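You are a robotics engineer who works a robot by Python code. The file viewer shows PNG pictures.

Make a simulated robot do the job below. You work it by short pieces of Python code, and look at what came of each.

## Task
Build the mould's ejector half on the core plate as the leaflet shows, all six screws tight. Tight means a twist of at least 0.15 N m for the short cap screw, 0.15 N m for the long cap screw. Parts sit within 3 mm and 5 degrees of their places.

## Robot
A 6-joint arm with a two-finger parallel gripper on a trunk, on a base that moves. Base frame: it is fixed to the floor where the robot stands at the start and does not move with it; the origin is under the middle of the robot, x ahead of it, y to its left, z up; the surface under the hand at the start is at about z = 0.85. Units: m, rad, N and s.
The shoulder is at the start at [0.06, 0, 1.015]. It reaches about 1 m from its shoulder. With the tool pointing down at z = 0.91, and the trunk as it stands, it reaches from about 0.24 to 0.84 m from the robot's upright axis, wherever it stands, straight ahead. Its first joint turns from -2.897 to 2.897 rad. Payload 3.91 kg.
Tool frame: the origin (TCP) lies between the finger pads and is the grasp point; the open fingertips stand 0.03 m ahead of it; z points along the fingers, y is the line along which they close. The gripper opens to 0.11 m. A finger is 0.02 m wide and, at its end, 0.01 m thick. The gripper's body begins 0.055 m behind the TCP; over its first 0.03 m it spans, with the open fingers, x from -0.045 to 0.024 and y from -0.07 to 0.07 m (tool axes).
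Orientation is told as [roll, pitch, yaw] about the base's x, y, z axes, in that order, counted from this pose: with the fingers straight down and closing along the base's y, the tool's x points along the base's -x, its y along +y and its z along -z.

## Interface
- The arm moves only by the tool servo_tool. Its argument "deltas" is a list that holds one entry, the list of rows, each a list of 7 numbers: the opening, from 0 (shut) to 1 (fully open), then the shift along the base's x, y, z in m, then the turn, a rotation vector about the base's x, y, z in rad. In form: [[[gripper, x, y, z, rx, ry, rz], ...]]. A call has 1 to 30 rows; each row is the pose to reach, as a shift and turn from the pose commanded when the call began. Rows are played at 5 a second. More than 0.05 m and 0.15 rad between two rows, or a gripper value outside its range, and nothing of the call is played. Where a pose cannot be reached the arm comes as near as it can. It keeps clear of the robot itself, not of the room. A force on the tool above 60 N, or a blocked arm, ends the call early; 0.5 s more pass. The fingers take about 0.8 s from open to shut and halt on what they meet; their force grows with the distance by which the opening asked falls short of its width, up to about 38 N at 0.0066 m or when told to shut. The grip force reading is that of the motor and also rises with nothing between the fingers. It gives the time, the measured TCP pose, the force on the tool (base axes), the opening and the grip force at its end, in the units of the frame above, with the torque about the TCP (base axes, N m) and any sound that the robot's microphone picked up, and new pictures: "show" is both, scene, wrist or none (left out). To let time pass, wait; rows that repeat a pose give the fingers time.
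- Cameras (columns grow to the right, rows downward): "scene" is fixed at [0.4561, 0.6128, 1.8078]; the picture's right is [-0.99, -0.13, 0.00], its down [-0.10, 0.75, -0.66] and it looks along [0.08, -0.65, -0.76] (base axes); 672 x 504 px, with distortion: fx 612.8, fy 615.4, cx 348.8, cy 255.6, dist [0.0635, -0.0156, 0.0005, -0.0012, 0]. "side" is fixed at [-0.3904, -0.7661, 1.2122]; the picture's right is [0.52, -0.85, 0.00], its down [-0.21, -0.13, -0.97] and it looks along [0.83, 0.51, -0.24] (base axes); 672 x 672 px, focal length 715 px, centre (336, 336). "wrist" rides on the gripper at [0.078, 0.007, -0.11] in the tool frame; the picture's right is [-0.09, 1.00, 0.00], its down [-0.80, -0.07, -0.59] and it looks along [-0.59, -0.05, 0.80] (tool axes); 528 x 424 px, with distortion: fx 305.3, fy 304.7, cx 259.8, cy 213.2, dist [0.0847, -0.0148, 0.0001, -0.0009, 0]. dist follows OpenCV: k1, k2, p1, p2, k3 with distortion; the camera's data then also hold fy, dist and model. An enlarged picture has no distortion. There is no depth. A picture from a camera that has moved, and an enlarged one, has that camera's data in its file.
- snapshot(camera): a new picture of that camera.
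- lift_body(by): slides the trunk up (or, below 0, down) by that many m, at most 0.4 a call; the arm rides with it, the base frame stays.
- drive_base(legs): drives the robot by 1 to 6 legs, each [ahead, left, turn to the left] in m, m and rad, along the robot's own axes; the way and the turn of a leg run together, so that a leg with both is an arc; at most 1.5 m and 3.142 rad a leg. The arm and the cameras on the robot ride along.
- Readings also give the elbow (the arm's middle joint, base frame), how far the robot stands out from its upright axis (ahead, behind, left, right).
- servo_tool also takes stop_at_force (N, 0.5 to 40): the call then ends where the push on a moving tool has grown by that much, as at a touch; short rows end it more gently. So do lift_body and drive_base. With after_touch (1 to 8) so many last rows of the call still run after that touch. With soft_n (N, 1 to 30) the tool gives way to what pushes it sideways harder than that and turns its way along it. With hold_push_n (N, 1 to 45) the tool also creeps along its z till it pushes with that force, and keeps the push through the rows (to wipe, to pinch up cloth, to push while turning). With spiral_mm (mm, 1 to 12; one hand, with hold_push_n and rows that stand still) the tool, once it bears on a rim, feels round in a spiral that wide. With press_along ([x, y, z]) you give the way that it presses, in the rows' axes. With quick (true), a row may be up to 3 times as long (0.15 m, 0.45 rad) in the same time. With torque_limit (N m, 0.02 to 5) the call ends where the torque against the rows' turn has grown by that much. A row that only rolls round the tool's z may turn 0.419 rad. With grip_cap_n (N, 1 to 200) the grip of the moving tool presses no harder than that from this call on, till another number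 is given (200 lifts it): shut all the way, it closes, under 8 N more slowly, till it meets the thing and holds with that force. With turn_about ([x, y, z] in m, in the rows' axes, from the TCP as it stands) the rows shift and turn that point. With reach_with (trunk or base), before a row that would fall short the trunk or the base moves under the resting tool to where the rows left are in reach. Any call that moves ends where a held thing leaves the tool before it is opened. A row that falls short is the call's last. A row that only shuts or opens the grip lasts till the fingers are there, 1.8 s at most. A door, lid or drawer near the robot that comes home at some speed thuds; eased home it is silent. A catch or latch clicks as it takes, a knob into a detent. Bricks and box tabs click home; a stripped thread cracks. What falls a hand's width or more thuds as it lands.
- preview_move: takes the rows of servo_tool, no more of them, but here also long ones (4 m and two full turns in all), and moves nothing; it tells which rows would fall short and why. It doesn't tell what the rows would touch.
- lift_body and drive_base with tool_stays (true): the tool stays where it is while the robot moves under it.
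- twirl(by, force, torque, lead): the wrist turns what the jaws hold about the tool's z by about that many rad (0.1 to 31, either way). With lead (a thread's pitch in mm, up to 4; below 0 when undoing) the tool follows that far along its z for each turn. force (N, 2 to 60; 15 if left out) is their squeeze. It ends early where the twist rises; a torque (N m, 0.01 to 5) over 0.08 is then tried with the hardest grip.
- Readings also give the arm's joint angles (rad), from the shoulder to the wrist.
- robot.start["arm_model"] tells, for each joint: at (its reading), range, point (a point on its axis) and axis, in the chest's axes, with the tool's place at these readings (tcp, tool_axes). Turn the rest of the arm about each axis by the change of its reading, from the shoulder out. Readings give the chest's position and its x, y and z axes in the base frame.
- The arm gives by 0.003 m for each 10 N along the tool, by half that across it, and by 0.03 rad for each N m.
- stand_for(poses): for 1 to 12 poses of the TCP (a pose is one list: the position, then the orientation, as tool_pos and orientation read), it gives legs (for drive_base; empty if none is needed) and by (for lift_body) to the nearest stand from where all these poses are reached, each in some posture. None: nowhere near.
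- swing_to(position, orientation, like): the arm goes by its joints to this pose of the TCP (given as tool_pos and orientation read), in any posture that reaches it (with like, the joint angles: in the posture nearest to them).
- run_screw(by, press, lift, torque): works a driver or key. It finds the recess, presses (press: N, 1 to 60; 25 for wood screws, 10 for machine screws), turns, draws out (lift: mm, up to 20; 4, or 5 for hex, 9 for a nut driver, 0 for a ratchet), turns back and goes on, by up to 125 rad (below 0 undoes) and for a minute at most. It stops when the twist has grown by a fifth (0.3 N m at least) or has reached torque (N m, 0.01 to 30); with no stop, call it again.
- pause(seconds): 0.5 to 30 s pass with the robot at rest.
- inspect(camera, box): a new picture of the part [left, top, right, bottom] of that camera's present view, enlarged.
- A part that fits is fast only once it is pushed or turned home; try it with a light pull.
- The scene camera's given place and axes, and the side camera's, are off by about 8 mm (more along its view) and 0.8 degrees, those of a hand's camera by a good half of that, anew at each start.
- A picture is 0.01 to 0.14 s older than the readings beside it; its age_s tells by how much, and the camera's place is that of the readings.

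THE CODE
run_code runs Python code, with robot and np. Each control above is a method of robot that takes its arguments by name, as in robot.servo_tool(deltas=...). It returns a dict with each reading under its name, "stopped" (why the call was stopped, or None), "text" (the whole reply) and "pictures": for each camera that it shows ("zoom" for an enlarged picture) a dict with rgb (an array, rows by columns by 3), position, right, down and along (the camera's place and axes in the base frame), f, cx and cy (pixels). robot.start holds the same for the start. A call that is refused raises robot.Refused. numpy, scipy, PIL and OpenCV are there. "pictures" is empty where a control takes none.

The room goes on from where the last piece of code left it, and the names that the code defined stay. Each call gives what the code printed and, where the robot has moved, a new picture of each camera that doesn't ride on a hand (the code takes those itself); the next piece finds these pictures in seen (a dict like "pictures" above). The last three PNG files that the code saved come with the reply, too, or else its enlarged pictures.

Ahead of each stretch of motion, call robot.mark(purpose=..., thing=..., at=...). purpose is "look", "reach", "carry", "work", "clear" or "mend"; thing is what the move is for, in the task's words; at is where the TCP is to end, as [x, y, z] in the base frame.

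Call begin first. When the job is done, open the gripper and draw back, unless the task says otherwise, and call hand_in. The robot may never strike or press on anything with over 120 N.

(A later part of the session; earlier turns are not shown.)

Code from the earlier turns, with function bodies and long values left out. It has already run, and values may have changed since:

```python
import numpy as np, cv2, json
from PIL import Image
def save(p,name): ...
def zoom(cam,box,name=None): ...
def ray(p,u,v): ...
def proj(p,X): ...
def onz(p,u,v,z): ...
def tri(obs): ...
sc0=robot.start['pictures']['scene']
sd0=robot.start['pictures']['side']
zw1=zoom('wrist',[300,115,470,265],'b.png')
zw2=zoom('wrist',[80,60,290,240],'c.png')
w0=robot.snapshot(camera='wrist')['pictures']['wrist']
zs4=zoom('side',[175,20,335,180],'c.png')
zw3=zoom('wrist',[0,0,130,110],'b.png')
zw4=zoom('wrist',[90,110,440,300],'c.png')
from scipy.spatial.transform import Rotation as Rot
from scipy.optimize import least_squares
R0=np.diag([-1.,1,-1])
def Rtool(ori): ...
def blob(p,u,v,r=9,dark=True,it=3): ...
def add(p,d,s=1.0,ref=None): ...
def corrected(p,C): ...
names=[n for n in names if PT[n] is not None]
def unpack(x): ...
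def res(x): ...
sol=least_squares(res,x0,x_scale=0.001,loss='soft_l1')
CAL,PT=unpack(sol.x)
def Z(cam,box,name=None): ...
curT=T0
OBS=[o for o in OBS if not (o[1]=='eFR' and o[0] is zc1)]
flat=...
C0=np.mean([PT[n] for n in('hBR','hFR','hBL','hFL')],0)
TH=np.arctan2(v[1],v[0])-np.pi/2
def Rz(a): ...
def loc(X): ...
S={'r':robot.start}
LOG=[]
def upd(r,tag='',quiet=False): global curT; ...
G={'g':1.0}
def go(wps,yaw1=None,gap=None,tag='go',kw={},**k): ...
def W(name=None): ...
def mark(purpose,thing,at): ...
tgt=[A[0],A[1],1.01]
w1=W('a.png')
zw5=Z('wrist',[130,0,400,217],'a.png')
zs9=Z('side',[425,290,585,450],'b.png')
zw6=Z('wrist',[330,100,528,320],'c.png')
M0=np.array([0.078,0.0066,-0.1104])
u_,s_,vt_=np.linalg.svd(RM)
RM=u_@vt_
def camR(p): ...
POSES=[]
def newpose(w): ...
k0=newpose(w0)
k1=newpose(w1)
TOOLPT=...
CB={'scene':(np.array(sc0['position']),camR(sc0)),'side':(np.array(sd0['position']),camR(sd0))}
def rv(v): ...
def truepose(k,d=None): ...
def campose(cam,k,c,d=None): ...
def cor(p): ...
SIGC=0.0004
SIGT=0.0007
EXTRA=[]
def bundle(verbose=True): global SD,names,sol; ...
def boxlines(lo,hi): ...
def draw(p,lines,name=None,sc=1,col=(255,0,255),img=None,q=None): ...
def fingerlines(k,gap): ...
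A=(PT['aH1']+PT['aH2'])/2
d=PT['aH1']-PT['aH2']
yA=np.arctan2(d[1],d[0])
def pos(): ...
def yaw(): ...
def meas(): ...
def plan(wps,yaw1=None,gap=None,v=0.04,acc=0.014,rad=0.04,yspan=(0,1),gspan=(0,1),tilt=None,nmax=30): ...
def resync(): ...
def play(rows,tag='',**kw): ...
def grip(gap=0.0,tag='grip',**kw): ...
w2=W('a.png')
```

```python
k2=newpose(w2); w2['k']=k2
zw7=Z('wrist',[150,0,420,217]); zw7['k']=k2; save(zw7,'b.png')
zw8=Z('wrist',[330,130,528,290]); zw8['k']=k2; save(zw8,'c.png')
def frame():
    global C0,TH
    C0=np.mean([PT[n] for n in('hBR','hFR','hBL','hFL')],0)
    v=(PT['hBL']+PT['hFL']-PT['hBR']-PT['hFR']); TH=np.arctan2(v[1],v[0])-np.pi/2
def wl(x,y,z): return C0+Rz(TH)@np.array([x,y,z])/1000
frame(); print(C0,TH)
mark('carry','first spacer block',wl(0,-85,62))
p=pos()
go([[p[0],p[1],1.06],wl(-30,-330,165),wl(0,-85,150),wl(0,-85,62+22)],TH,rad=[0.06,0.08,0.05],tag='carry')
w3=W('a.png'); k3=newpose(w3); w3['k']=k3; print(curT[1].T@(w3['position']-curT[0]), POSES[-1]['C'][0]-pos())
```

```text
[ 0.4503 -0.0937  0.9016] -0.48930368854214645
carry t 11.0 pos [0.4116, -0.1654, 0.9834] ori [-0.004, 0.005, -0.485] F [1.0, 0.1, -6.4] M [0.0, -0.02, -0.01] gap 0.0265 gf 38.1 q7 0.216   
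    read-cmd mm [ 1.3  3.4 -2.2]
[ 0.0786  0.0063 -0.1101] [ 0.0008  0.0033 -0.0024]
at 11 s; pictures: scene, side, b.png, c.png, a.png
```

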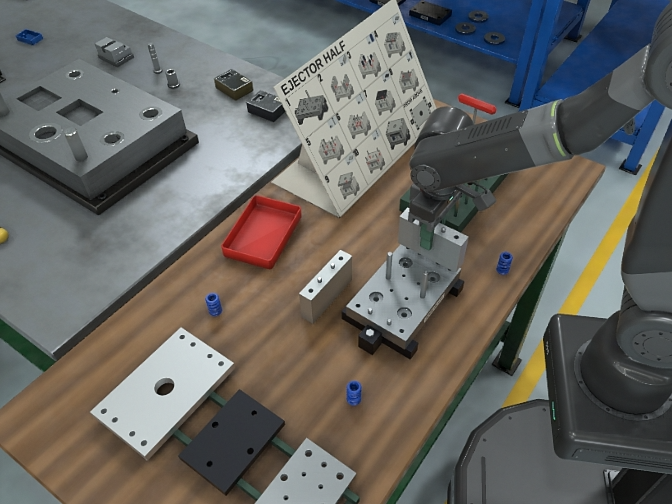

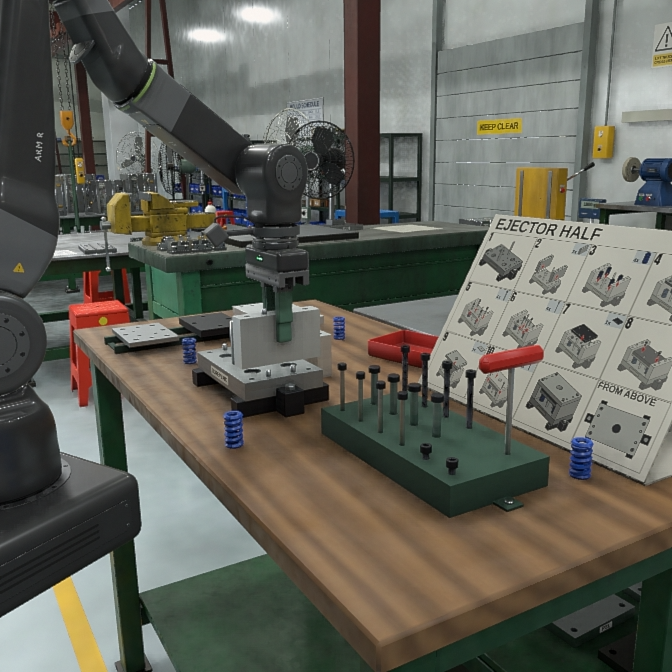

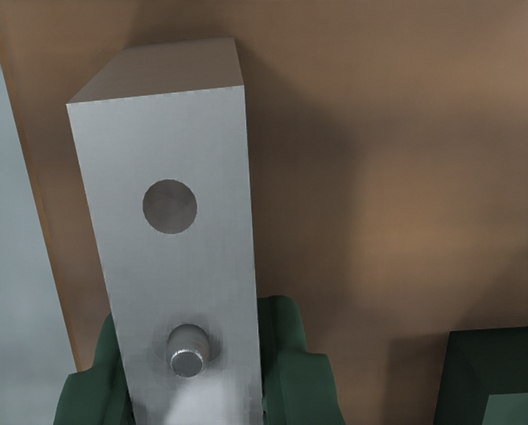

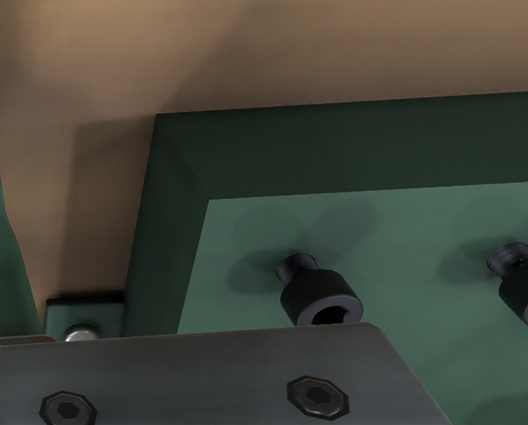

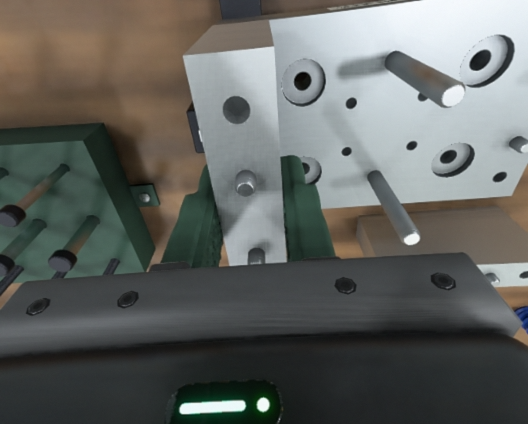

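```python
def ZK(cam,box,k,name=None):
    p=Z(cam,box,name); p['k']=k; return p
zw9=ZK('wrist',[275,10,528,250],k3,'a.png')
zs10=ZK('side',[200,265,335,400],k3,'b.png')
zc7=ZK('scene',[375,195,487,295],k3,'c.png')
q=cor(zw9)
for n in('eFR','eBR','eBL','hBL','cBL','gF','gB','sFR','sBL'): print(n,proj(q,PT[n]))
```

```text
eFR [225.2159 161.6206]
eBR [217.5561 248.0802]
eBL [331.5184 239.1092]
hBL [479.8818 295.8399]
cBL [498.6318 328.2936]
gF [403.1529 155.4419]
gB [332.539  406.1168]
sFR [138.6248 126.6965]
sBL [401.862  266.0043]
at 11 s; pictures: a.png, b.png, c.png
```

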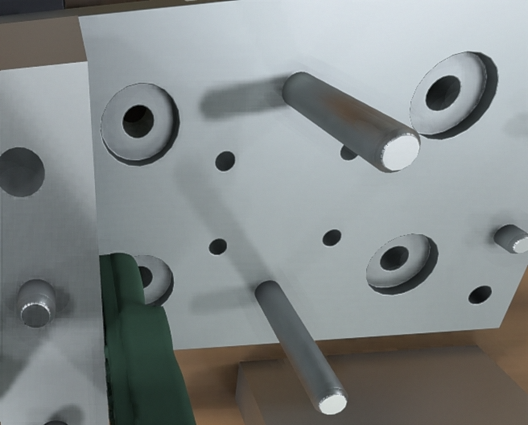

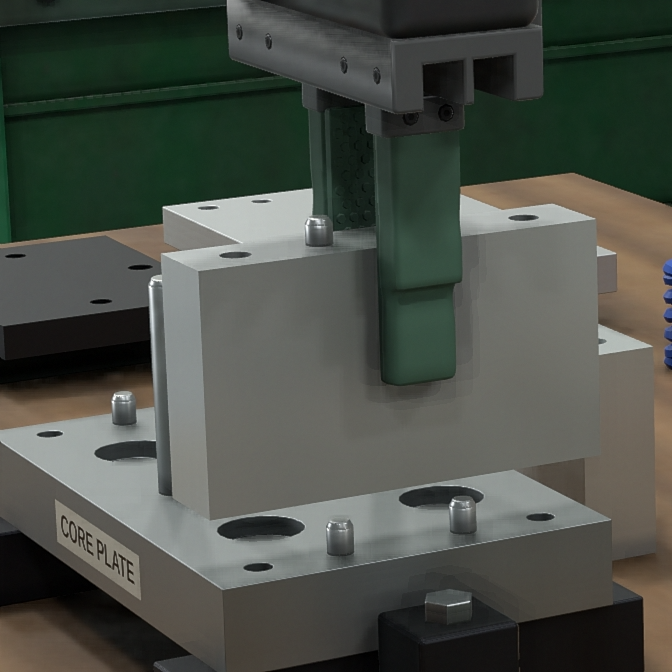

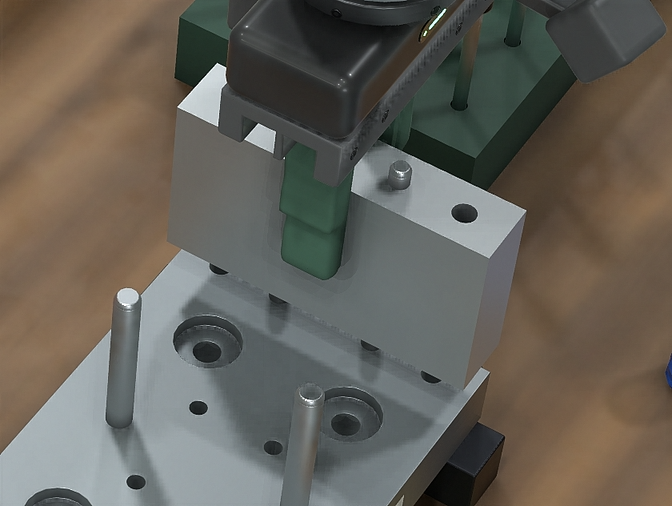

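```python
add(zw9,dict(eFR=(225.5,160.5),eBR=(218,246.7),eBL=(332,237.7),hBL=(480,294.5)),0.5,15)
add(zw9,dict(cBL=(499,328),gF=(401,152.5),gB=(332.5,404),sFR=(140,124),sBL=(402,264)),1.3)
add(zw8,dict(rk2=(209,200),b1=(318,398),b2=(68,411)),1.3)
add(zs10,dict(b1=(239.5,31.5),b2=(268.5,41.5),b3=(344.5,65.5),b4=(376.5,75.5)),1.2)
add(w3,dict(rk3=(104.5,141.5)),1)
OBS=[o for o in OBS if not(o[1]=='rk3' and o[0] is w3)]
bundle(); frame(); print(C0,np.degrees(TH),SD['hFR'])
for n in 'hBL hFR cBL cFR dBL dFL dBR dFR gF gB sBL sFR eBL eFR aH1 aH2 aC1 aC2 aC3 aC4 aB4 bR bL'.split(): print(n,np.round(loc(PT[n]),1),end='; ')
def fitpose(obs,t0,yaw0,tilt_sd=0.02):
    def f(x):
        R=rv([x[3],x[4],0])@Rz(x[5]); r=[]
        for q,X,uv,s in obs: r+=list((proj(q,x[:3]+R@(np.array(X)/1000))-uv)/s)
        return np.r_[r,x[3:5]/tilt_sd]
    s=least_squares(f,np.r_[t0,0,0,yaw0],x_scale=0.001)
    print('fit res',np.round(s.fun[:-2],1)); return s.x
sx,sy,sz,hx=63.0,13.1,72,46.2
qa,qb,qc=cor(zs10),cor(zc7),cor(ZK('wrist',[150,0,420,217],k3,'a.png'))
obs=[(qa,(-sx,sy,0),(161,253),1),(qa,(-sx,-sy,0),(198,271),1),(qa,(sx,-sy,0),(596,218),1),(qa,(-sx,-sy,-sz),(210,520),1),(qa,(sx,-sy,-sz),(598,456),1),(qa,(-hx,0,0),(235.5,255),.7),(qa,(hx,0,0),(523,217.5),.7),
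 (qb,(-sx,sy,0),(489,259),1),(qb,(-sx,-sy,0),(526,211),1),(qb,(sx,sy,0),(177,108),1),(qb,(sx,sy,-sz),(167,240),1),(qb,(-sx,sy,-sz),(464,391),1),(qb,(-hx,0,0),(464.5,213.5),.7),
 (qc,(-hx,0,0),(169.7,206.5),1),(qc,(-sx,-sy,0),(66,103),1.5),(qc,(-sx,sy,0),(244.5,85),1.5)]
x=fitpose(obs,meas(),TH); R=rv([x[3],x[4],0])@Rz(x[5])
print('top',loc(x[:3]),'bottom',loc(x[:3]+R@[0,0,-0.072]),'tilt',x[3:5],'dyaw',x[5]-TH,'tcp',loc(truepose(k3)[0]),Rot.from_matrix(truepose(k3)[1]@R0.T).as_euler('xyz'))
```

```text
cost 119.65078384266214 wrist [ 0.0015  0.0045 -0.0002  0.0022 -0.0073  0.0053] sd [0.0008 0.0002 0.0004 0.001  0.0011 0.0012]
0 vs cam [ 0.0153  0.4289 -0.3648] vs read [-0.843   0.0283  0.3647] [-0.0005 -0.0002  0.0001]
1 vs cam [ 0.1209  0.125  -0.3257] vs read [ 0.0772 -1.041  -0.0116] [ 0.0008 -0.0002 -0.0001]
2 vs cam [0.1759 0.0561 0.0146] vs read [-0.3394 -0.8398  0.0738] [-0.0002 -0.0005  0.0001]
3 vs cam [0.1633 0.0436 0.4845] vs read [-0.3095  0.0015  0.3403] [-0.0002  0.0005  0.0001]
  outlier P4 wrist 1 [2.2241 3.2001]
[ 0.4507 -0.0935  0.901 ] -28.032051146374652 [0.0008 0.0005 0.0005]
hBL [46.1 84.7 -0. ]; hFR [-46.1 -84.7  -0. ]; cBL [63.  98.2 -0. ]; cFR [-62.9 -98.   -0. ]; dBL [20.1 84.6  9.6]; dFL [-19.8  84.9   9.6]; dBR [ 20.2 -84.4   9.4]; dFR [-19.7 -84.1   9.5]; gF [-36.9   0.1  67.9]; gB [37.2 -0.2 67.8]; sBL [29.8 50.2 -0.1]; sFR [-30.4 -50.3   0.2]; eBL [16. 21. -0.]; eFR [-16.1 -21.1  -0. ]; aH1 [  22.6 -555.3   19.9]; aH2 [ -69.8 -557.    20. ]; aC1 [  39.8 -568.3   19.9]; aC2 [ -86.5 -570.7   19.9]; aC3 [ -86.9 -543.9   20. ]; aC4 [  39.5 -541.5   19.9]; aB4 [  38.4 -541.1  -52. ]; bR [126.   26.1  19.8]; bL [125.6 118.4  19.8]; fit res [ 0.6  0.9  0.1 -0.3 -1.5  1.  -0.6 -0.3  0.8 -1.6 -0.9  0.1  0.4  0.6  0.2 -1.6 -0.6 -0.   0.7 -0.7  0.5  1.1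 -0.6 -1.4 -0.1 -0.   0.4 -0.6  2.1  0.3 -2.
  0.2]
top [ -1.6951 -81.5269  91.7242] bottom [ -2.0663 -81.9473  19.7264] tilt [-0.0027  0.0073] dyaw 0.004671552925939015 tcp [ -0.9784 -81.9237  82.7377] [-0.0033  0.0037 -0.4854]
at 11 s; pictures: a.png
```

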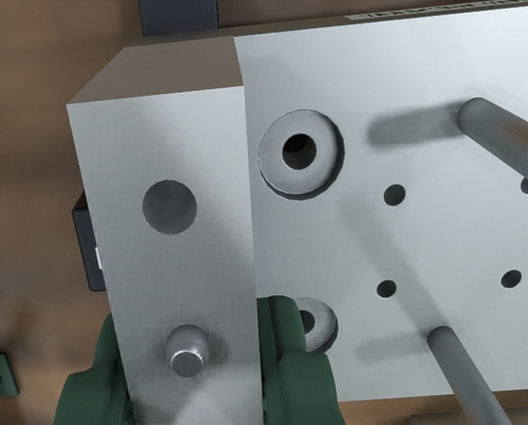

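```python
def campos():
    w=W(); Rt=camR(w)@RM.T; return np.array(w['position'])-Rt@M0,Rt
def now():
    c,Rt=campos(); m=meas(); return 0.65*c+0.35*m, rv(0.3*Rot.from_matrix(curT[1]@Rt.T).as_rotvec())@Rt
def hold(x,k):
    """pose of the held part in the tool frame"""
    t,Rt=POSES[k]['C'][0]*0.65+0.35*POSES[k]['T'][0],POSES[k]['C'][1]
    R=rv([x[3],x[4],0])@Rz(x[5]); S['held']=(Rt.T@(x[:3]-t),Rt.T@R)
def heldnow(pt=(0,0,0)):
    t,Rt=now(); R=Rt@S['held'][1]; return t+Rt@S['held'][0]+R@np.array(pt)/1000,R
def steer(target,Rtarget,pt=(0,0,0)):
    """shift and turn of the TCP that bring the held part's point pt to target"""
    t,Rt=now(); R=Rt@S['held'][1]; P=t+Rt@S['held'][0]+R@np.array(pt)/1000
    dR=Rtarget@R.T; return target-(t+dR@(P-t)), Rot.from_matrix(dR).as_rotvec()
hold(x,k3)
d,w=steer(wl(0,-84.7,12),Rz(TH),(0,0,-72)); print(d,w)
play([[0,d[0]*a,d[1]*a,d[2]*b,*(w*a)] for a,b in((0.6,0.4),(1,0.8),(1,1))],'align')
P,R=heldnow((0,0,-72)); print(loc(P),Rot.from_matrix(R@Rz(TH).T).as_rotvec())
```

```text
[ 0.0001 -0.0036 -0.0077] [ 0.0028 -0.0079 -0.0048]
align t 11.9 pos [0.411, -0.1692, 0.9783] ori [0.0, -0.001, -0.495] F [0.2, 0.7, -6.5] M [-0.03, 0.03, 0.02] gap 0.0265 gf 38.8 q7 0.209   
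    read-cmd mm [0.6 3.1 0.4]
[ -1.3653 -86.8009  14.5635] [-0.0031  0.0017 -0.005 ]
at 12 s; pictures: scene, side
```

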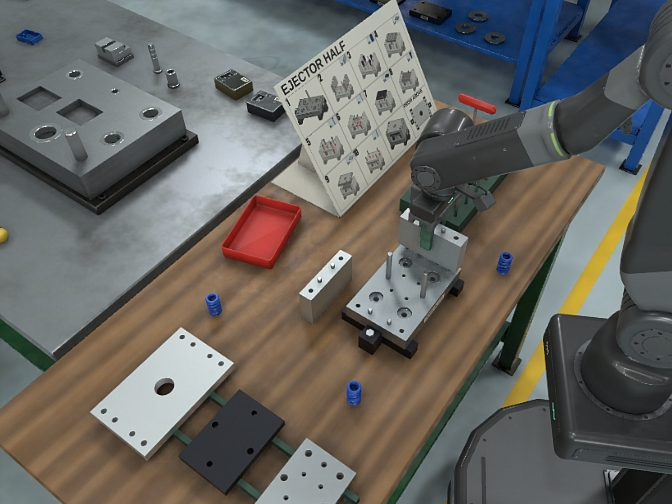

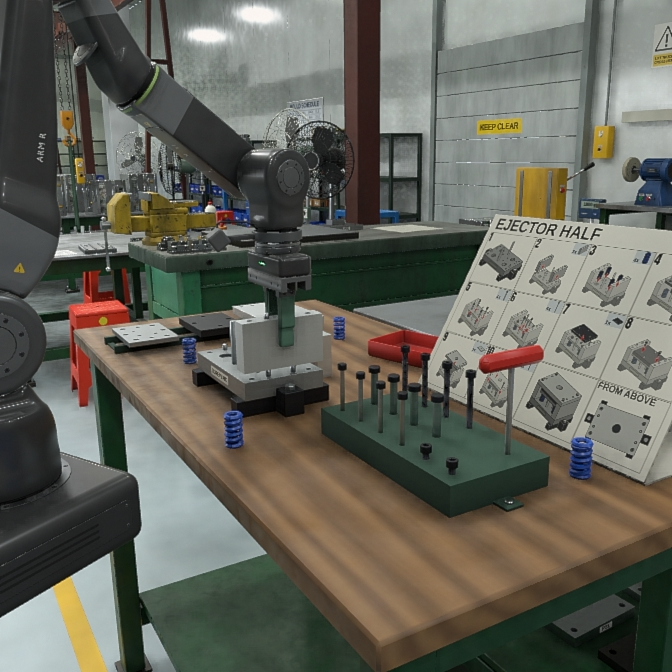

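```python
w4=W(); k4=newpose(w4); w4['k']=k4
zw10=ZK('wrist',[275,10,528,250],k4,'a.png')
zs11=ZK('side',[200,265,335,400],k4,'b.png')
zc8=ZK('scene',[375,195,487,295],k4,'c.png')
q=cor(zw10)
for n in('eFR','eBR','eBL','hBL'):
    uv=proj(q,PT[n]); print(n,uv,np.array(blob(zw10,*uv,15))-uv)
print(loc(POSES[k4]['C'][0]),loc(POSES[k4]['T'][0]),loc(POSES[k3]['C'][0]),loc(POSES[k3]['T'][0]))
for t,l in LOG[-3:]: print(t,l['joint angles'],l['chest position'],l['chest axes'],l['robot x, y, heading'],l['trunk travel left (down, up)'])
```

```text
eFR [245.7048 161.5523] [-5.5652 -4.5076]
eBR [237.1065 249.3028] [-5.0692 -4.0098]
eBL [354.1873 238.9966] [-4.6069 -3.9844]
hBL [505.3411 295.3857] [-3.9411 -3.494 ]
[ -1.1948 -87.7786  77.0636] [  0.5517 -85.4158  77.2974] [ -1.1021 -82.0389  82.2531] [ -0.7045 -81.7796  82.3974]
grip [1.267, 0.84, 0.0, 1.246, -0.003, 1.056, -0.798] [0.0008, -0.0033, 1.0157] [[1.0, 0.0, -0.0001], [0.0, 1.0, 0.0022], [0.0001, -0.0022, 1.0]] [-0.0006, -0.0002, -0.002] [-0.43, 0.11]
carry [0.271, 0.379, 0.0, 1.787, -0.003, 0.979, 0.216] [0.0011, -0.0008, 1.0151] [[1.0, 0.0, -0.0009], [0.0, 1.0, 0.0005], [0.0009, -0.0005, 1.0]] [-0.0006, -0.0002, -0.002] [-0.43, 0.11]
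align [0.284, 0.391, 0.0, 1.794, 0.002, 0.955, 0.209] [0.0012, -0.0009, 1.0151] [[1.0, 0.0, -0.001], [0.0, 1.0, 0.0006], [0.001, -0.0006, 1.0]] [-0.0006, -0.0002, -0.002] [-0.43, 0.11]
at 12 s; pictures: a.png, b.png, c.png
```

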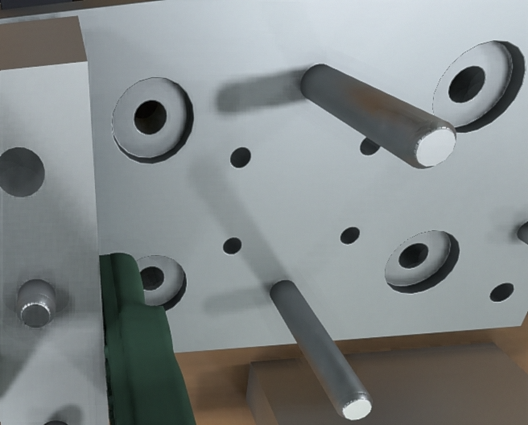

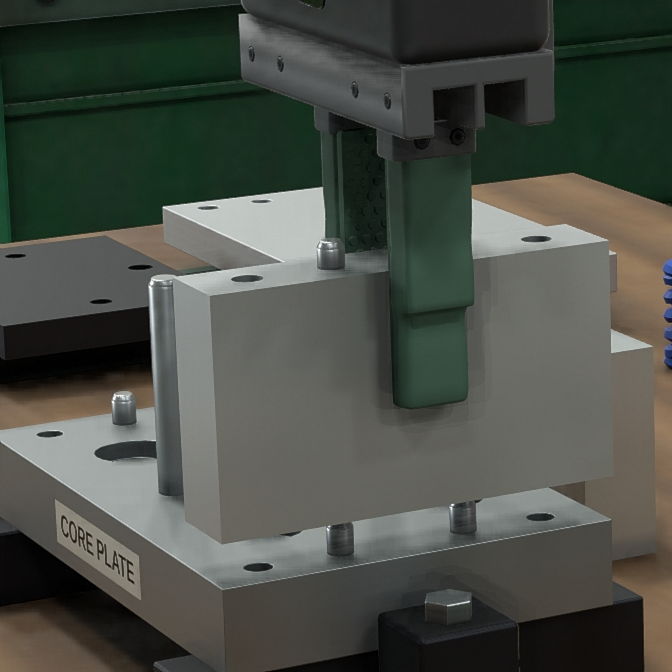

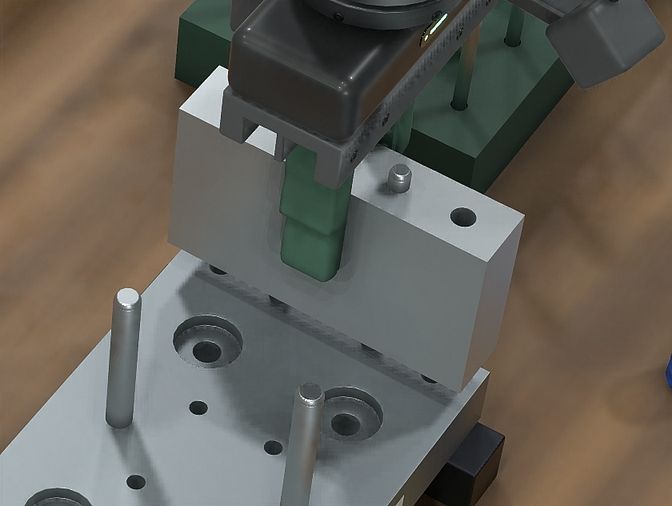

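```python
for n in('eFR','eBR','eBL','hBL'):
    uv=proj(q,PT[n]); uv=blob(zw10,*(uv+[-4.5,-4]),15); OBS.append((zw10,n,uv[0],uv[1],0.5))
add(zw10,dict(gF=(436,147.5),gB=(357,407),sFR=(153,120),sBL=(422,261.5)),1.3)
add(zs11,dict(b1=(251.5,55),b2=(280,65),b3=(355.5,90),b4=(388,100.5)),1.2)
SIGC=0.001; SIGT=0.001
bundle(); frame()
AM=robot.start['arm_model']
def fk(l,chest=True):
    qv=np.array(l['joint angles']); Rr=np.eye(3); t=np.zeros(3)
    for i in range(7):
        a=np.array(AM['axis'][i],float)
        if np.linalg.norm(a)<0.5: continue
        Ri=rv(a/np.linalg.norm(a)*(qv[i]-AM['at'][i])); p=np.array(AM['point'][i])
        t=t+Rr@(p-Ri@p); Rr=Rr@Ri
    P=Rr@np.array(AM['tcp'])+t; Rt=Rr@np.array(AM['tool_axes']).T
    Rc=np.array(l['chest axes']).T
    return np.array(l['chest position'])+Rc@P, Rc@Rt
LL=[robot.start]+[l for t,l in LOG if t in('toA','grip','carry','align')]
for k,l in enumerate(LL):
    t,Rt=truepose(k); f=fk(l)
    print(k,'cam',np.round((POSES[k]['C'][0]-t)*1000,1),'read',np.round((POSES[k]['T'][0]-t)*1000,1),'fk',np.round((f[0]-t)*1000,1),Rot.from_matrix(f[1]@Rt.T).as_rotvec())
for i in range(3):
    r=robot.snapshot(camera='wrist'); print(r['pictures']['wrist']['position'],r['pictures']['wrist']['age_s'],[k for k in r.keys()])
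print(w4['position'])
qa,qb=cor(zs11),cor(zc8)
obs=[(qa,(-sx,sy,0),(173,276),1),(qa,(-sx,-sy,0),(211,295),1),(qa,(sx,-sy,0),(608,240),1),(qa,(-sx,-sy,-sz),(221,544),1),(qa,(sx,-sy,-sz),(611,477),1),(qa,(-hx,0,0),(247,278.5),.7),(qa,(hx,0,0),(536,239),.7),
 (qb,(-sx,sy,0),(487,263),1),(qb,(-sx,-sy,0),(525,215),1),(qb,(sx,sy,0),(178,110),1),(qb,(sx,sy,-sz),(168,240),1),(qb,(-sx,sy,-sz),(461,394),1),(qb,(-hx,0,0),(463.5,216.5),.7)]
x=fitpose(obs,meas(),TH); R=rv([x[3],x[4],0])@Rz(x[5])
print('top',loc(x[:3]),'bottom',loc(x[:3]+R@[0,0,-0.072]),'tilt',x[3:5],'dyaw',x[5]-TH,'tcp',loc(truepose(k4)[0]))
```

```text
cost 125.59811358445043 wrist [ 0.0022  0.0044 -0.0003  0.0023 -0.0077  0.0045] sd [0.0009 0.0002 0.0004 0.001  0.0013 0.0015]
0 vs cam [-0.1342  0.7649 -0.5211] vs read [-0.9925  0.3643  0.2084] [-0.0006 -0.0001  0.    ]
1 vs cam [ 0.2189  0.33   -0.2548] vs read [ 0.1752 -0.836   0.0592] [ 0.0007 -0.0002 -0.0002]
2 vs cam [0.4073 0.1065 0.0733] vs read [-0.1081 -0.7894  0.1324] [-0.0002 -0.0005  0.0001]
3 vs cam [-0.3368  0.0144  0.708 ] vs read [-0.8096 -0.0276  0.5637] [-0.0004  0.0006 -0.    ]
4 vs cam [ 2.1794  0.8259 -0.173 ] vs read [-0.4726 -0.4389 -0.4068] [ 0.0006 -0.0001  0.0002]
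  outlier P4 wrist 1 [2.2577 3.235 ]
0 cam [ 0.1 -0.8  0.5] read [ 1.  -0.4 -0.2] fk [-1.   0.8 -0.4] [0.0005 0.0008 0.0003]
1 cam [-0.2 -0.3  0.3] read [-0.2  0.8 -0.1] fk [ 0.3 -0.   1. ] [-0.0003  0.0009  0.0003]
2 cam [-0.4 -0.1 -0.1] read [ 0.1  0.8 -0.1] fk [ 1.1 -0.2  0.5] [0.0001 0.0005 0.001 ]
3 cam [ 0.3 -0.  -0.7] read [ 0.8  0.  -0.6] fk [ 1.2 -0.4  0.8] [-0.0002 -0.      0.0002]
4 cam [-2.2 -0.8  0.2] read [0.5 0.4 0.4] fk [ 0.7 -0.4  0. ] [0.0022 0.0006 0.0007]
[ 0.3427 -0.1274  1.0883] 0.045 ['stopped', 'text', 'taken', 'pictures']
[ 0.3427 -0.1274  1.0883] 0.045 ['stopped', 'text', 'taken', 'pictures']
[ 0.3427 -0.1274  1.0883] 0.045 ['stopped', 'text', 'taken', 'pictures']
[ 0.3427 -0.1274  1.0883]
fit res [ 0.3  1.1 -1.5 -0.1 -0.5  0.6  0.2 -0.5  0.9 -1.1 -0.6 -0.1  0.1  0.6  0.3 -2.1 -1.2  0.1  1.1 -1.  -0.1  2.1 -0.3 -1.7 -0.5  0.8]
top [  0.0119 -85.5314  85.5481] bottom [ -0.0623 -85.6887  13.5483] tilt [-0.0014  0.0019] dyaw -0.0024825309788557015 tcp [  1.4193 -85.6894  76.4975]
at 12 s; pictures: none, as the robot has not moved
```

```python
mark('carry','first spacer block',wl(0,-85,62))
d=Rz(TH)@np.array([0.1,0.9,0])/1000
r=play([[0,d[0],d[1],z,0.001,-0.001,0.002] for z in(-0.004,-0.008,-0.012,-0.0165)],'seat',stop_at_force=12)
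print(loc(meas()),loc(fk(r)[0]))
zs=Z('side',[200,290,335,410],'a.png')
```

```text
seat t 13.5 pos [0.4107, -0.1697, 0.9636] ori [0.007, 0.0, -0.494] F [-0.4, 0.6, -2.9] M [-0.02, 0.0, 0.03] gap 0.0265 gf 38.3 q7 0.202 STOP stopped in row 4: the force on the tool changed by as much as was asked; the commanded pose now lies on the row's line, as far along as the tool got 
    read-cmd mm [-0.2  1.9  2.2]
clock: 13.5
tool_pos: [0.4107, -0.1697, 0.9636]
orientation: [0.007, 0.0, -0.494]
contact_force: [-0.4, 0.6, -2.9]
moment: [-0.02, 0.0, 0.03]
finger_gap: 0.0265
finger_force: 38.3
joint angles: [0.286, 0.415, 0.0, 1.808, 0.009, 0.916, 0.202]
elbow: [0.1812, -0.0352, 1.4288]
joints allow a turn about the tool's z of: [2.793, -3.142]
trunk travel left (down, up): [-0.431, 0.109]
robot x, y, heading: [-0.0006, -0.0002, -0.002]
stands out: [0.483, 0.28, 0.28, 0.28]
chest position: [0.0011, -0.0008, 1.015]
chest axes: [[1.0, -0.0001, -0.0009], [0.0001, 1.0, 0.0005], [0.0009, -0.0005, 1.0]]
stopped in row 4: the force on the tool changed by as much as was asked; the commanded pose now lies on the row's line, as far along as the tool got
[  1.6004 -85.6624  62.2043] [  2.1498 -85.3364  63.2908]
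at 14 s; pictures: scene, side, a.png
```

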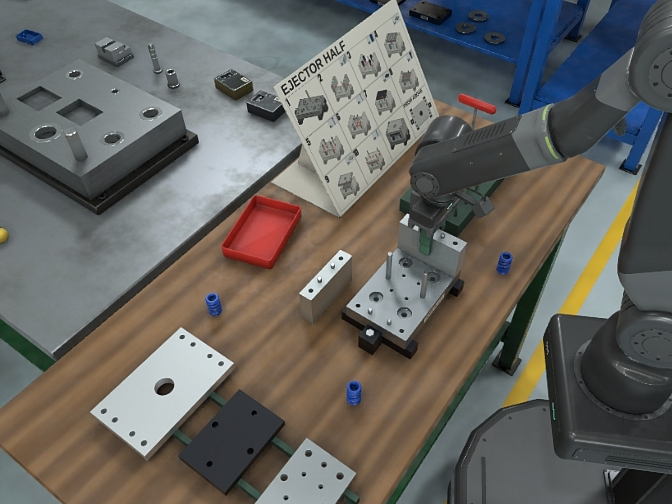

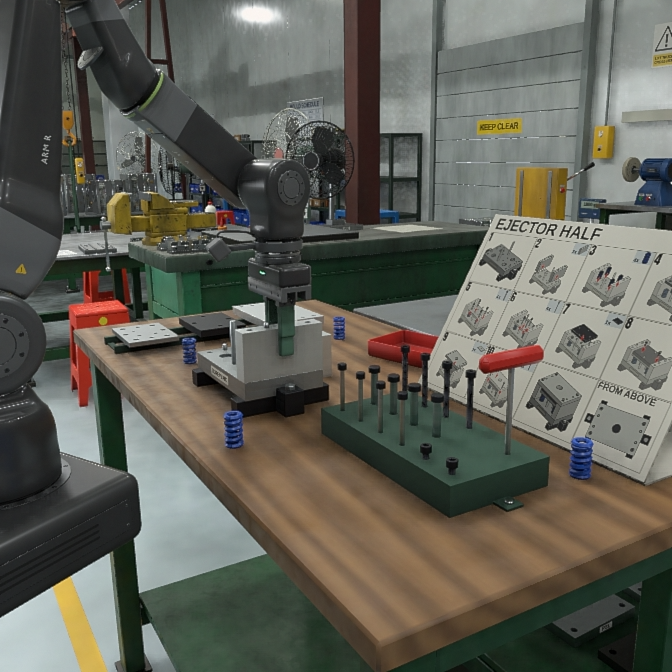

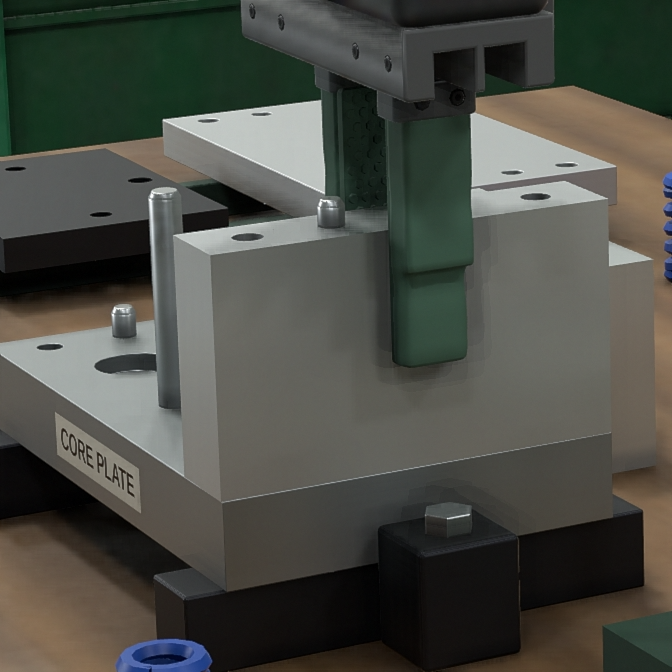

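```python
def est():
    """best guess of the TCP from the readings"""
    f=fk(S['r']); return 0.5*meas()+0.5*(f[0]-np.array([0.0008,-0.0002,0.0005]))
def resync():
    S['cmd']=est(); S['Rc']=Rtool(S['r']['orientation'])
def play(rows,tag='',**kw):
    rows=np.array(rows,float)
    r=robot.servo_tool(deltas=[rows.tolist()],**kw); G['g']=rows[-1,0]
    S['cmd']=S['cmd']+rows[-1,1:4]; S['Rc']=rv(rows[-1,4:])@S['Rc']
    upd(r,tag); print('    loc',np.round(loc(est()),1),'est-cmd (loc) mm',np.round(Rz(TH).T@(est()-S['cmd'])*1000,1))
    extra=[l for l in r['text'].split('\n') if l.split(':')[0] not in('clock','tool_pos','orientation','contact_force','moment','finger_gap','finger_force','joint angles','elbow',"joints allow a turn about the tool's z of",'trunk travel left (down, up)','robot x, y, heading','stands out','chest position','chest axes') and l!=r['stopped']]
    if extra: print('   ',extra)
    if r['stopped'] or any(k in kw for k in('hold_push_n','soft_n')): resync()
    return r
def letgo(gap,wps,yaw1=None,gap2=None,tag='clear',pre=1,**k):
    """open, then draw back along wps, in one call"""
    G['g']=gap/0.11
    rows=plan(wps,yaw1,gap2,nmax=30-pre,**k)
    return play(np.vstack([[[gap/0.11,0,0,0,0,0,0]]*pre,rows]),tag)
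resync()
Bc=(PT['bR']+PT['bL'])/2; d=PT['bL']-PT['bR']; yB=np.arctan2(d[1],d[0]); print(loc(Bc),yB-TH)
mark('clear','first spacer block',wl(1,-85,125))
grip(0.044,'open')
b=loc(Bc)
mark('reach','second spacer block',Bc-[0,0,0.01])
go([wl(1,-85,150),wl(b[0],b[1],135),Bc-[0,0,0.01]],yB,0.046,rad=[0.035,0.06],yspan=(0.17,0.72),tag='toB')
w5=W('a.png'); k5=newpose(w5); w5['k']=k5
zw11=ZK('wrist',[150,0,420,217],k5,'b.png')
```

```text
[125.6566  72.2385  19.8256] 1.5744113895724372
open t 14.4 pos [0.411, -0.1698, 0.9638] ori [0.007, 0.0, -0.494] F [-1.4, 0.9, 0.2] M [0.01, -0.01, 0.01] gap 0.044 gf 0.0 q7 0.202   
    loc [  1.7 -85.5  63. ] est-cmd (loc) mm [0.3 0.1 0.5]
    ['mean force: [-0.03, 0.49, -0.9]']
toB t 20.1 pos [0.5947, -0.0896, 0.9118] ori [0.002, 0.0, 1.09] F [0.1, 0.1, 0.5] M [0.04, -0.03, 0.01] gap 0.0458 gf 0.0 q7 -1.134   
    loc [125.7  71.9   9.9] est-cmd (loc) mm [ 0.1 -0.3  0.1]
at 20 s; pictures: scene, side, a.png, b.png
```

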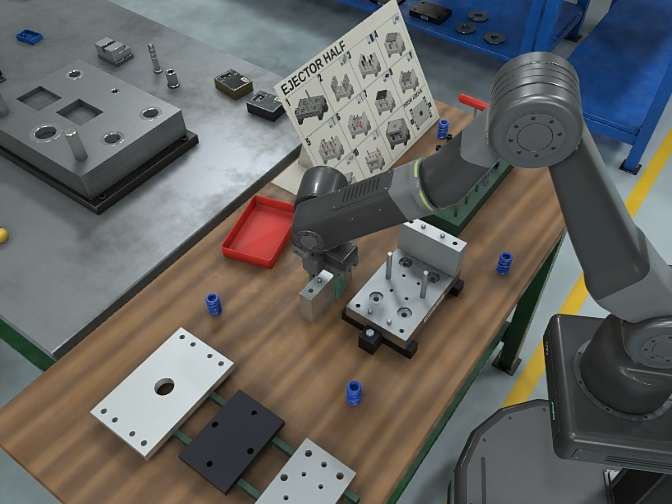

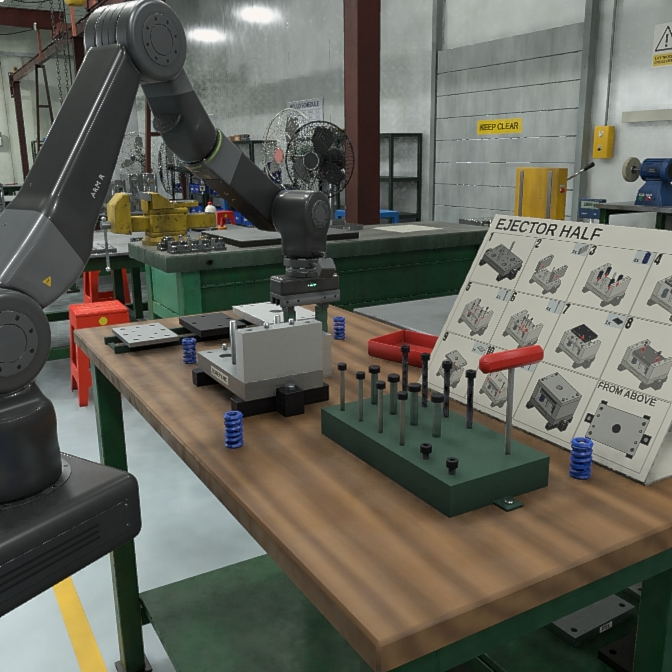

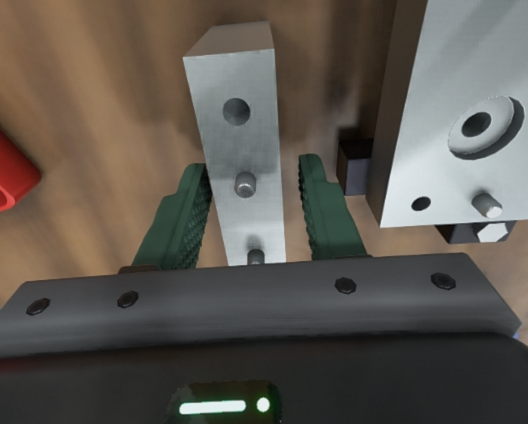

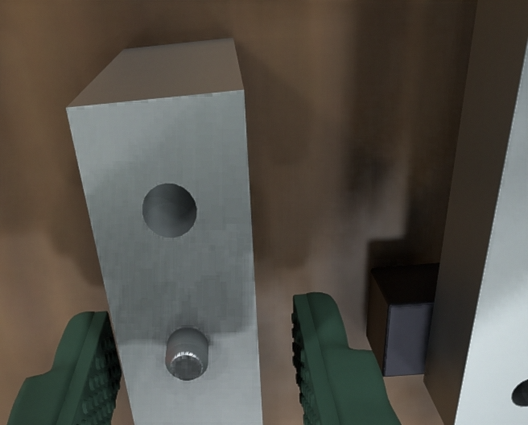

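```python
zw12=ZK('wrist',[360,60,528,250],k5)
add(zw11,dict(bR=(169.5,210.3),bBR=(66.5,107.5),bFR=(244,89.5)),1.0)
add(w5,dict(cBL=(381.5,227)),0.7)
q=cor(zw12); uv=blob(zw12,*proj(q,PT['hBL']),26); print(uv,proj(q,PT['hBL'])); OBS.append((zw12,'hBL',uv[0],uv[1],0.8))
bundle(); frame(); print(C0,TH)
grip()
mark('carry','second spacer block',wl(0,85,62))
b=loc(pos())
go([wl(b[0],b[1],112),wl(0,84.7,112),wl(0,84.7,63+15)],TH,rad=[0.03,0.025],yspan=(0.25,0.85),tag='carry')
w6=W('a.png'); k6=newpose(w6); w6['k']=k6
zw13=ZK('wrist',[0,10,300,250],k6,'b.png')
zc9=ZK('scene',[330,245,442,345],k6,'c.png')
```

```text
(np.float64(302.1893384074283), np.float64(319.9299902238769)) [301.2129 323.7267]
cost 130.8767766274476 wrist [ 0.0015  0.0045 -0.0002  0.0027 -0.0075  0.0052] sd [0.0006 0.0002 0.0004 0.0009 0.0012 0.0014]
0 vs cam [-0.155   0.5784 -0.5632] vs read [-1.0133  0.1778  0.1663] [-0.0006 -0.0001  0.0001]
1 vs cam [ 0.1287  0.4432 -0.1764] vs read [ 0.085  -0.7228  0.1376] [ 0.0007 -0.0002 -0.0001]
2 vs cam [0.4167 0.191  0.0894] vs read [-0.0987 -0.7049  0.1485] [-0.0001 -0.0005  0.0001]
3 vs cam [-0.391  -0.1911  0.7421] vs read [-0.8637 -0.2331  0.5978] [-0.0005  0.0006 -0.    ]
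4 vs cam [ 2.1218  0.6252 -0.1302] vs read [-0.5302 -0.6395 -0.364 ] [ 0.0006 -0.0001  0.0002]
5 vs cam [ 0.3078  0.294  -0.7316] vs read [0.0917 0.5207 0.4879] [-0.      0.0001 -0.0001]
  outlier P4 wrist 1 [2.4433 3.3187]
[ 0.4499 -0.094   0.9015] -0.488904447283927
grip t 21.1 pos [0.5948, -0.0904, 0.913] ori [-0.003, -0.004, 1.09] F [1.3, -1.9, 2.4] M [0.13, -0.08, 0.04] gap 0.0269 gf 38.1 q7 -1.136   
    loc [125.1  72.   10.5] est-cmd (loc) mm [ 0.2 -0.7  0.8]
    ['mean force: [0.33, -0.76, 1.15]']
carry t 26.5 pos [0.4909, -0.0192, 0.9789] ori [0.0, 0.0, -0.486] F [0.1, -0.1, -6.1] M [0.01, 0.0, 0.01] gap 0.0269 gf 38.3 q7 0.593   
    loc [ 0.2 85.5 76.5] est-cmd (loc) mm [ 0.2  0.8 -1.5]
at 27 s; pictures: scene, side, a.png, b.png, c.png
```

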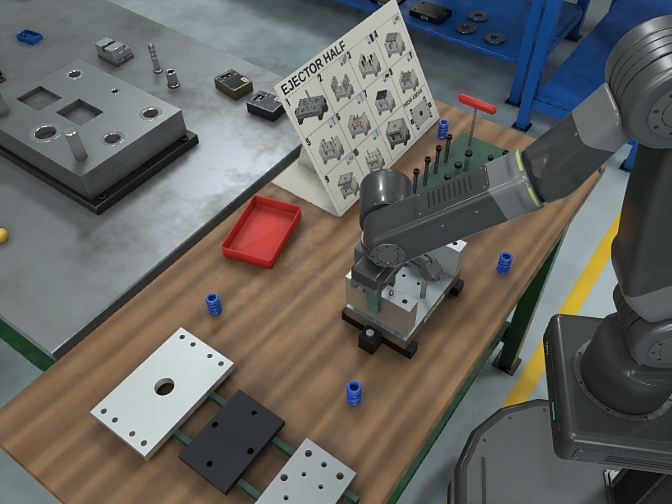

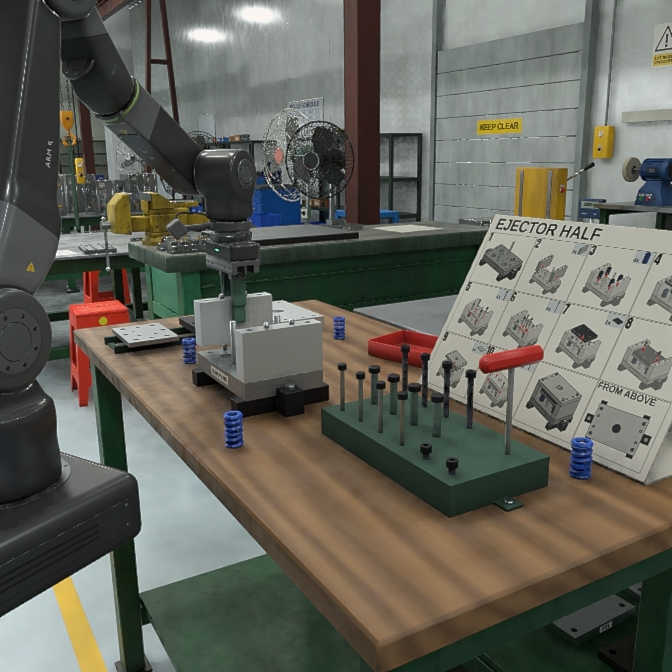

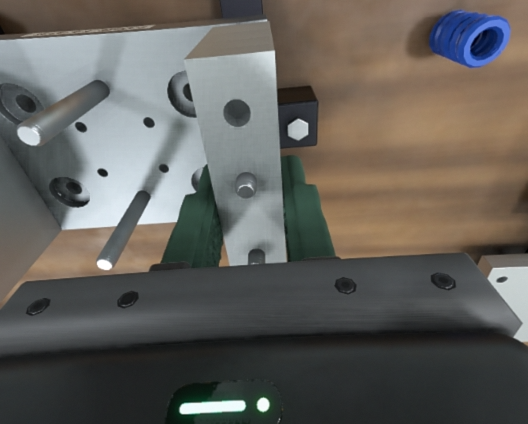

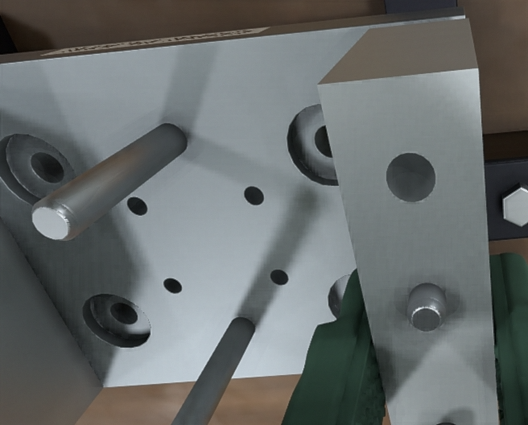

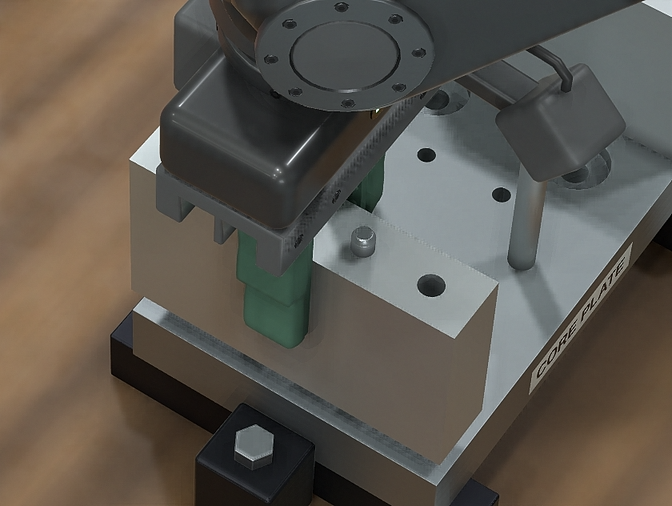

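```python
add(zw13,dict(eFR=(137,206),eFL=(254,195.5),eBR=(173,285.5),eBL=(279.5,277)),0.5,14)
add(zw13,dict(gF=(49,222)),1.3)
add(w6,dict(sp1=(487,43.5),gB=(103.7,263.7),hexL=(298,129.5)),0.8)
add(zc9,dict(hexL=(254,441)),1)
bundle(); frame()
qb,qc=cor(zc9),cor(zw13)
obs=[(qb,(-sx,sy,0),(455,338),1),(qb,(-sx,-sy,0),(498,283),1),(qb,(sx,sy,0),(128,161),1),(qb,(sx,sy,-sz),(131,290),1.5),(qb,(-sx,sy,-sz),(439,465),1.5),(qb,(-hx,0,0),(431,285.5),.7),
 (qc,(-hx,0,0),(411,177),0.7),(qc,(-sx,-sy,0),(318,84),1),(qc,(-sx,sy,0),(478.5,68),1),(qc,(-sx,-sy,-sz),(370,28),1.5)]
x=fitpose(obs,meas(),TH,0.005); R=rv([x[3],x[4],0])@Rz(x[5])
print('top',loc(x[:3]),'bottom',loc(x[:3]+R@[0,0,-0.072]),'tilt',x[3:5],'dyaw',x[5]-TH,'tcp',loc(truepose(k6)[0]),loc(est()))
```

```text
cost 138.29761150700546 wrist [ 0.0015  0.0045 -0.0002  0.0029 -0.0074  0.0055] sd [0.0005 0.0002 0.0004 0.0009 0.0012 0.0012]
1 vs cam [ 0.0903  0.4496 -0.0829] vs read [ 0.0465 -0.7164  0.2312] [ 0.0007 -0.0002 -0.0001]
2 vs cam [0.4422 0.2039 0.1133] vs read [-0.0732 -0.692   0.1724] [-0.0001 -0.0005  0.0001]
3 vs cam [-0.3073 -0.2233  0.8399] vs read [-0.7801 -0.2653  0.6956] [-0.0005  0.0006 -0.    ]
4 vs cam [ 2.2065  0.5955 -0.0332] vs read [-0.4455 -0.6693 -0.267 ] [ 0.0006 -0.0002  0.0002]
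5 vs cam [ 0.3311  0.2603 -0.6246] vs read [0.115  0.487  0.5949] [-0.      0.0001 -0.0001]
6 vs cam [ 0.6803 -0.1114 -0.386 ] vs read [-1.1069  0.1656 -0.6892] [ 0.0001  0.0004 -0.0002]
  outlier P4 wrist 1 [2.5516 3.3845]
fit res [-0.9 -0.8 -1.1 -0.7  0.  -1.  -0.3 -0.1  0.4 -0.8 -0.6 -0.3  0.8 -0.9  1.3  0.1 -2.1 -1.   0.2 -0.3]
top [ 0.1408 85.6076 85.606 ] bottom [-0.2444 85.6061 13.607 ] tilt [0.0025 0.0047] dyaw 0.00817916397033569 tcp [-0.0849 84.9471 76.5634] [ 0.1068 85.5745 76.4248]
at 27 s; pictures: none, as the robot has not moved
```

```python
d=Rz(TH)@np.array([0.2,-0.7,0])/1000
r=play([[0,d[0],d[1],z,-0.001,-0.002,-0.005] for z in(-0.004,-0.008,-0.012,-0.0165)],'seat',stop_at_force=12)
Z('scene',[330,245,442,345],'a.png')
zc10=Z('scene',[410,95,510,170],'b.png')
zs12=Z('side',[540,400,640,500],'c.png')
```

```text
seat t 27.7 pos [0.4903, -0.0196, 0.9658] ori [0.003, -0.007, -0.494] F [0.0, -0.3, -5.9] M [0.04, 0.02, 0.01] gap 0.027 gf 38.3 q7 0.6   
    loc [-0.  84.7 63.3] est-cmd (loc) mm [-0.2  0.7  1.9]
at 28 s; pictures: scene, side, a.png, b.png, c.png
```

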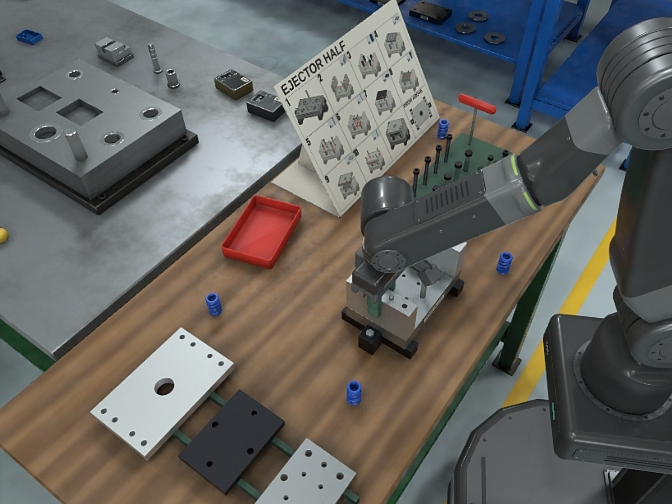

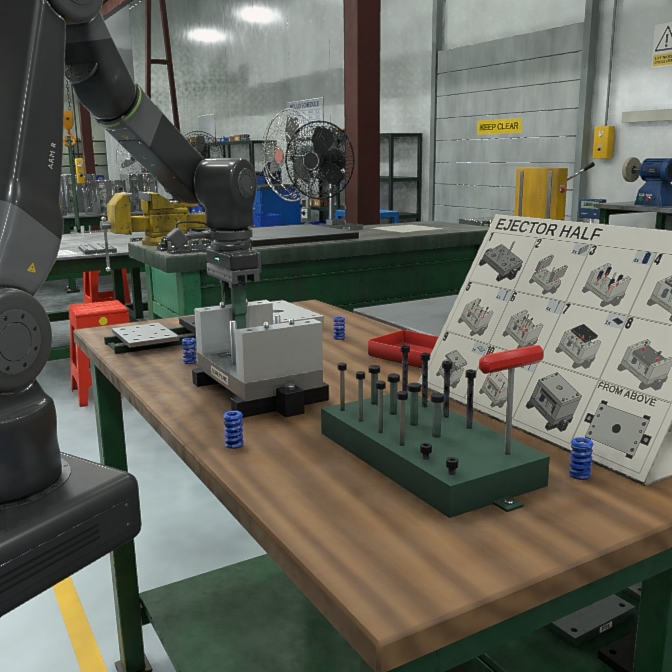

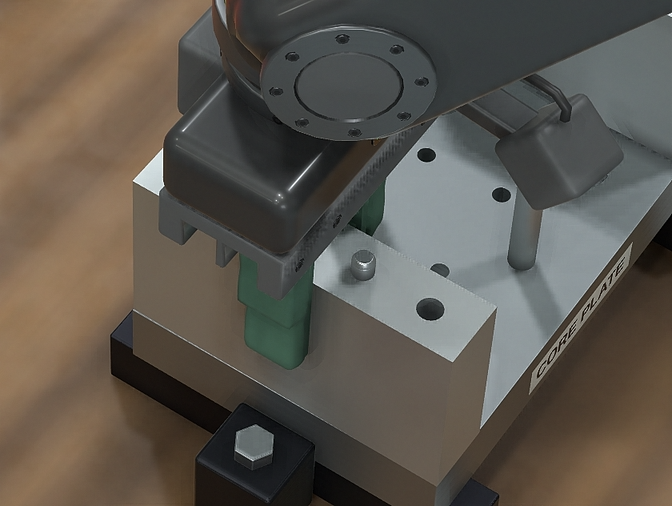

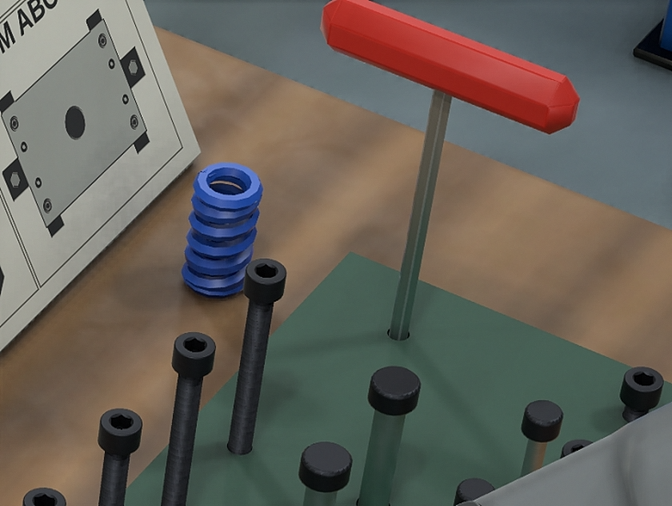

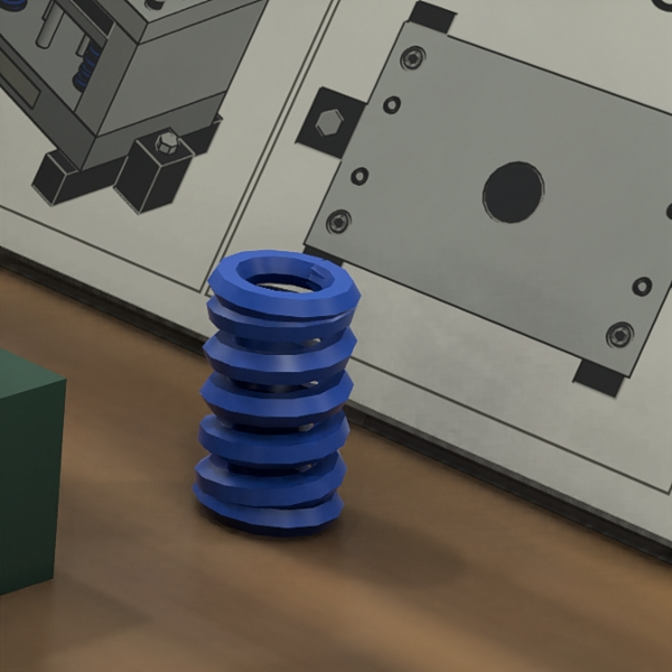

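```python
add(zc10,dict(sp4=(228.5,181),kyA=(325,21),kyB=(574,108),lfBR=(201,153)),1.5)
add(zs12,dict(sp4=(285,271)),1.5)
zc11=Z('scene',[455,220,555,300],'a.png'); zc12=Z('scene',[165,265,265,345],'b.png'); zs13=Z('side',[455,310,565,420],'c.png')
```

```text
at 28 s; pictures: a.png, b.png, c.png
```

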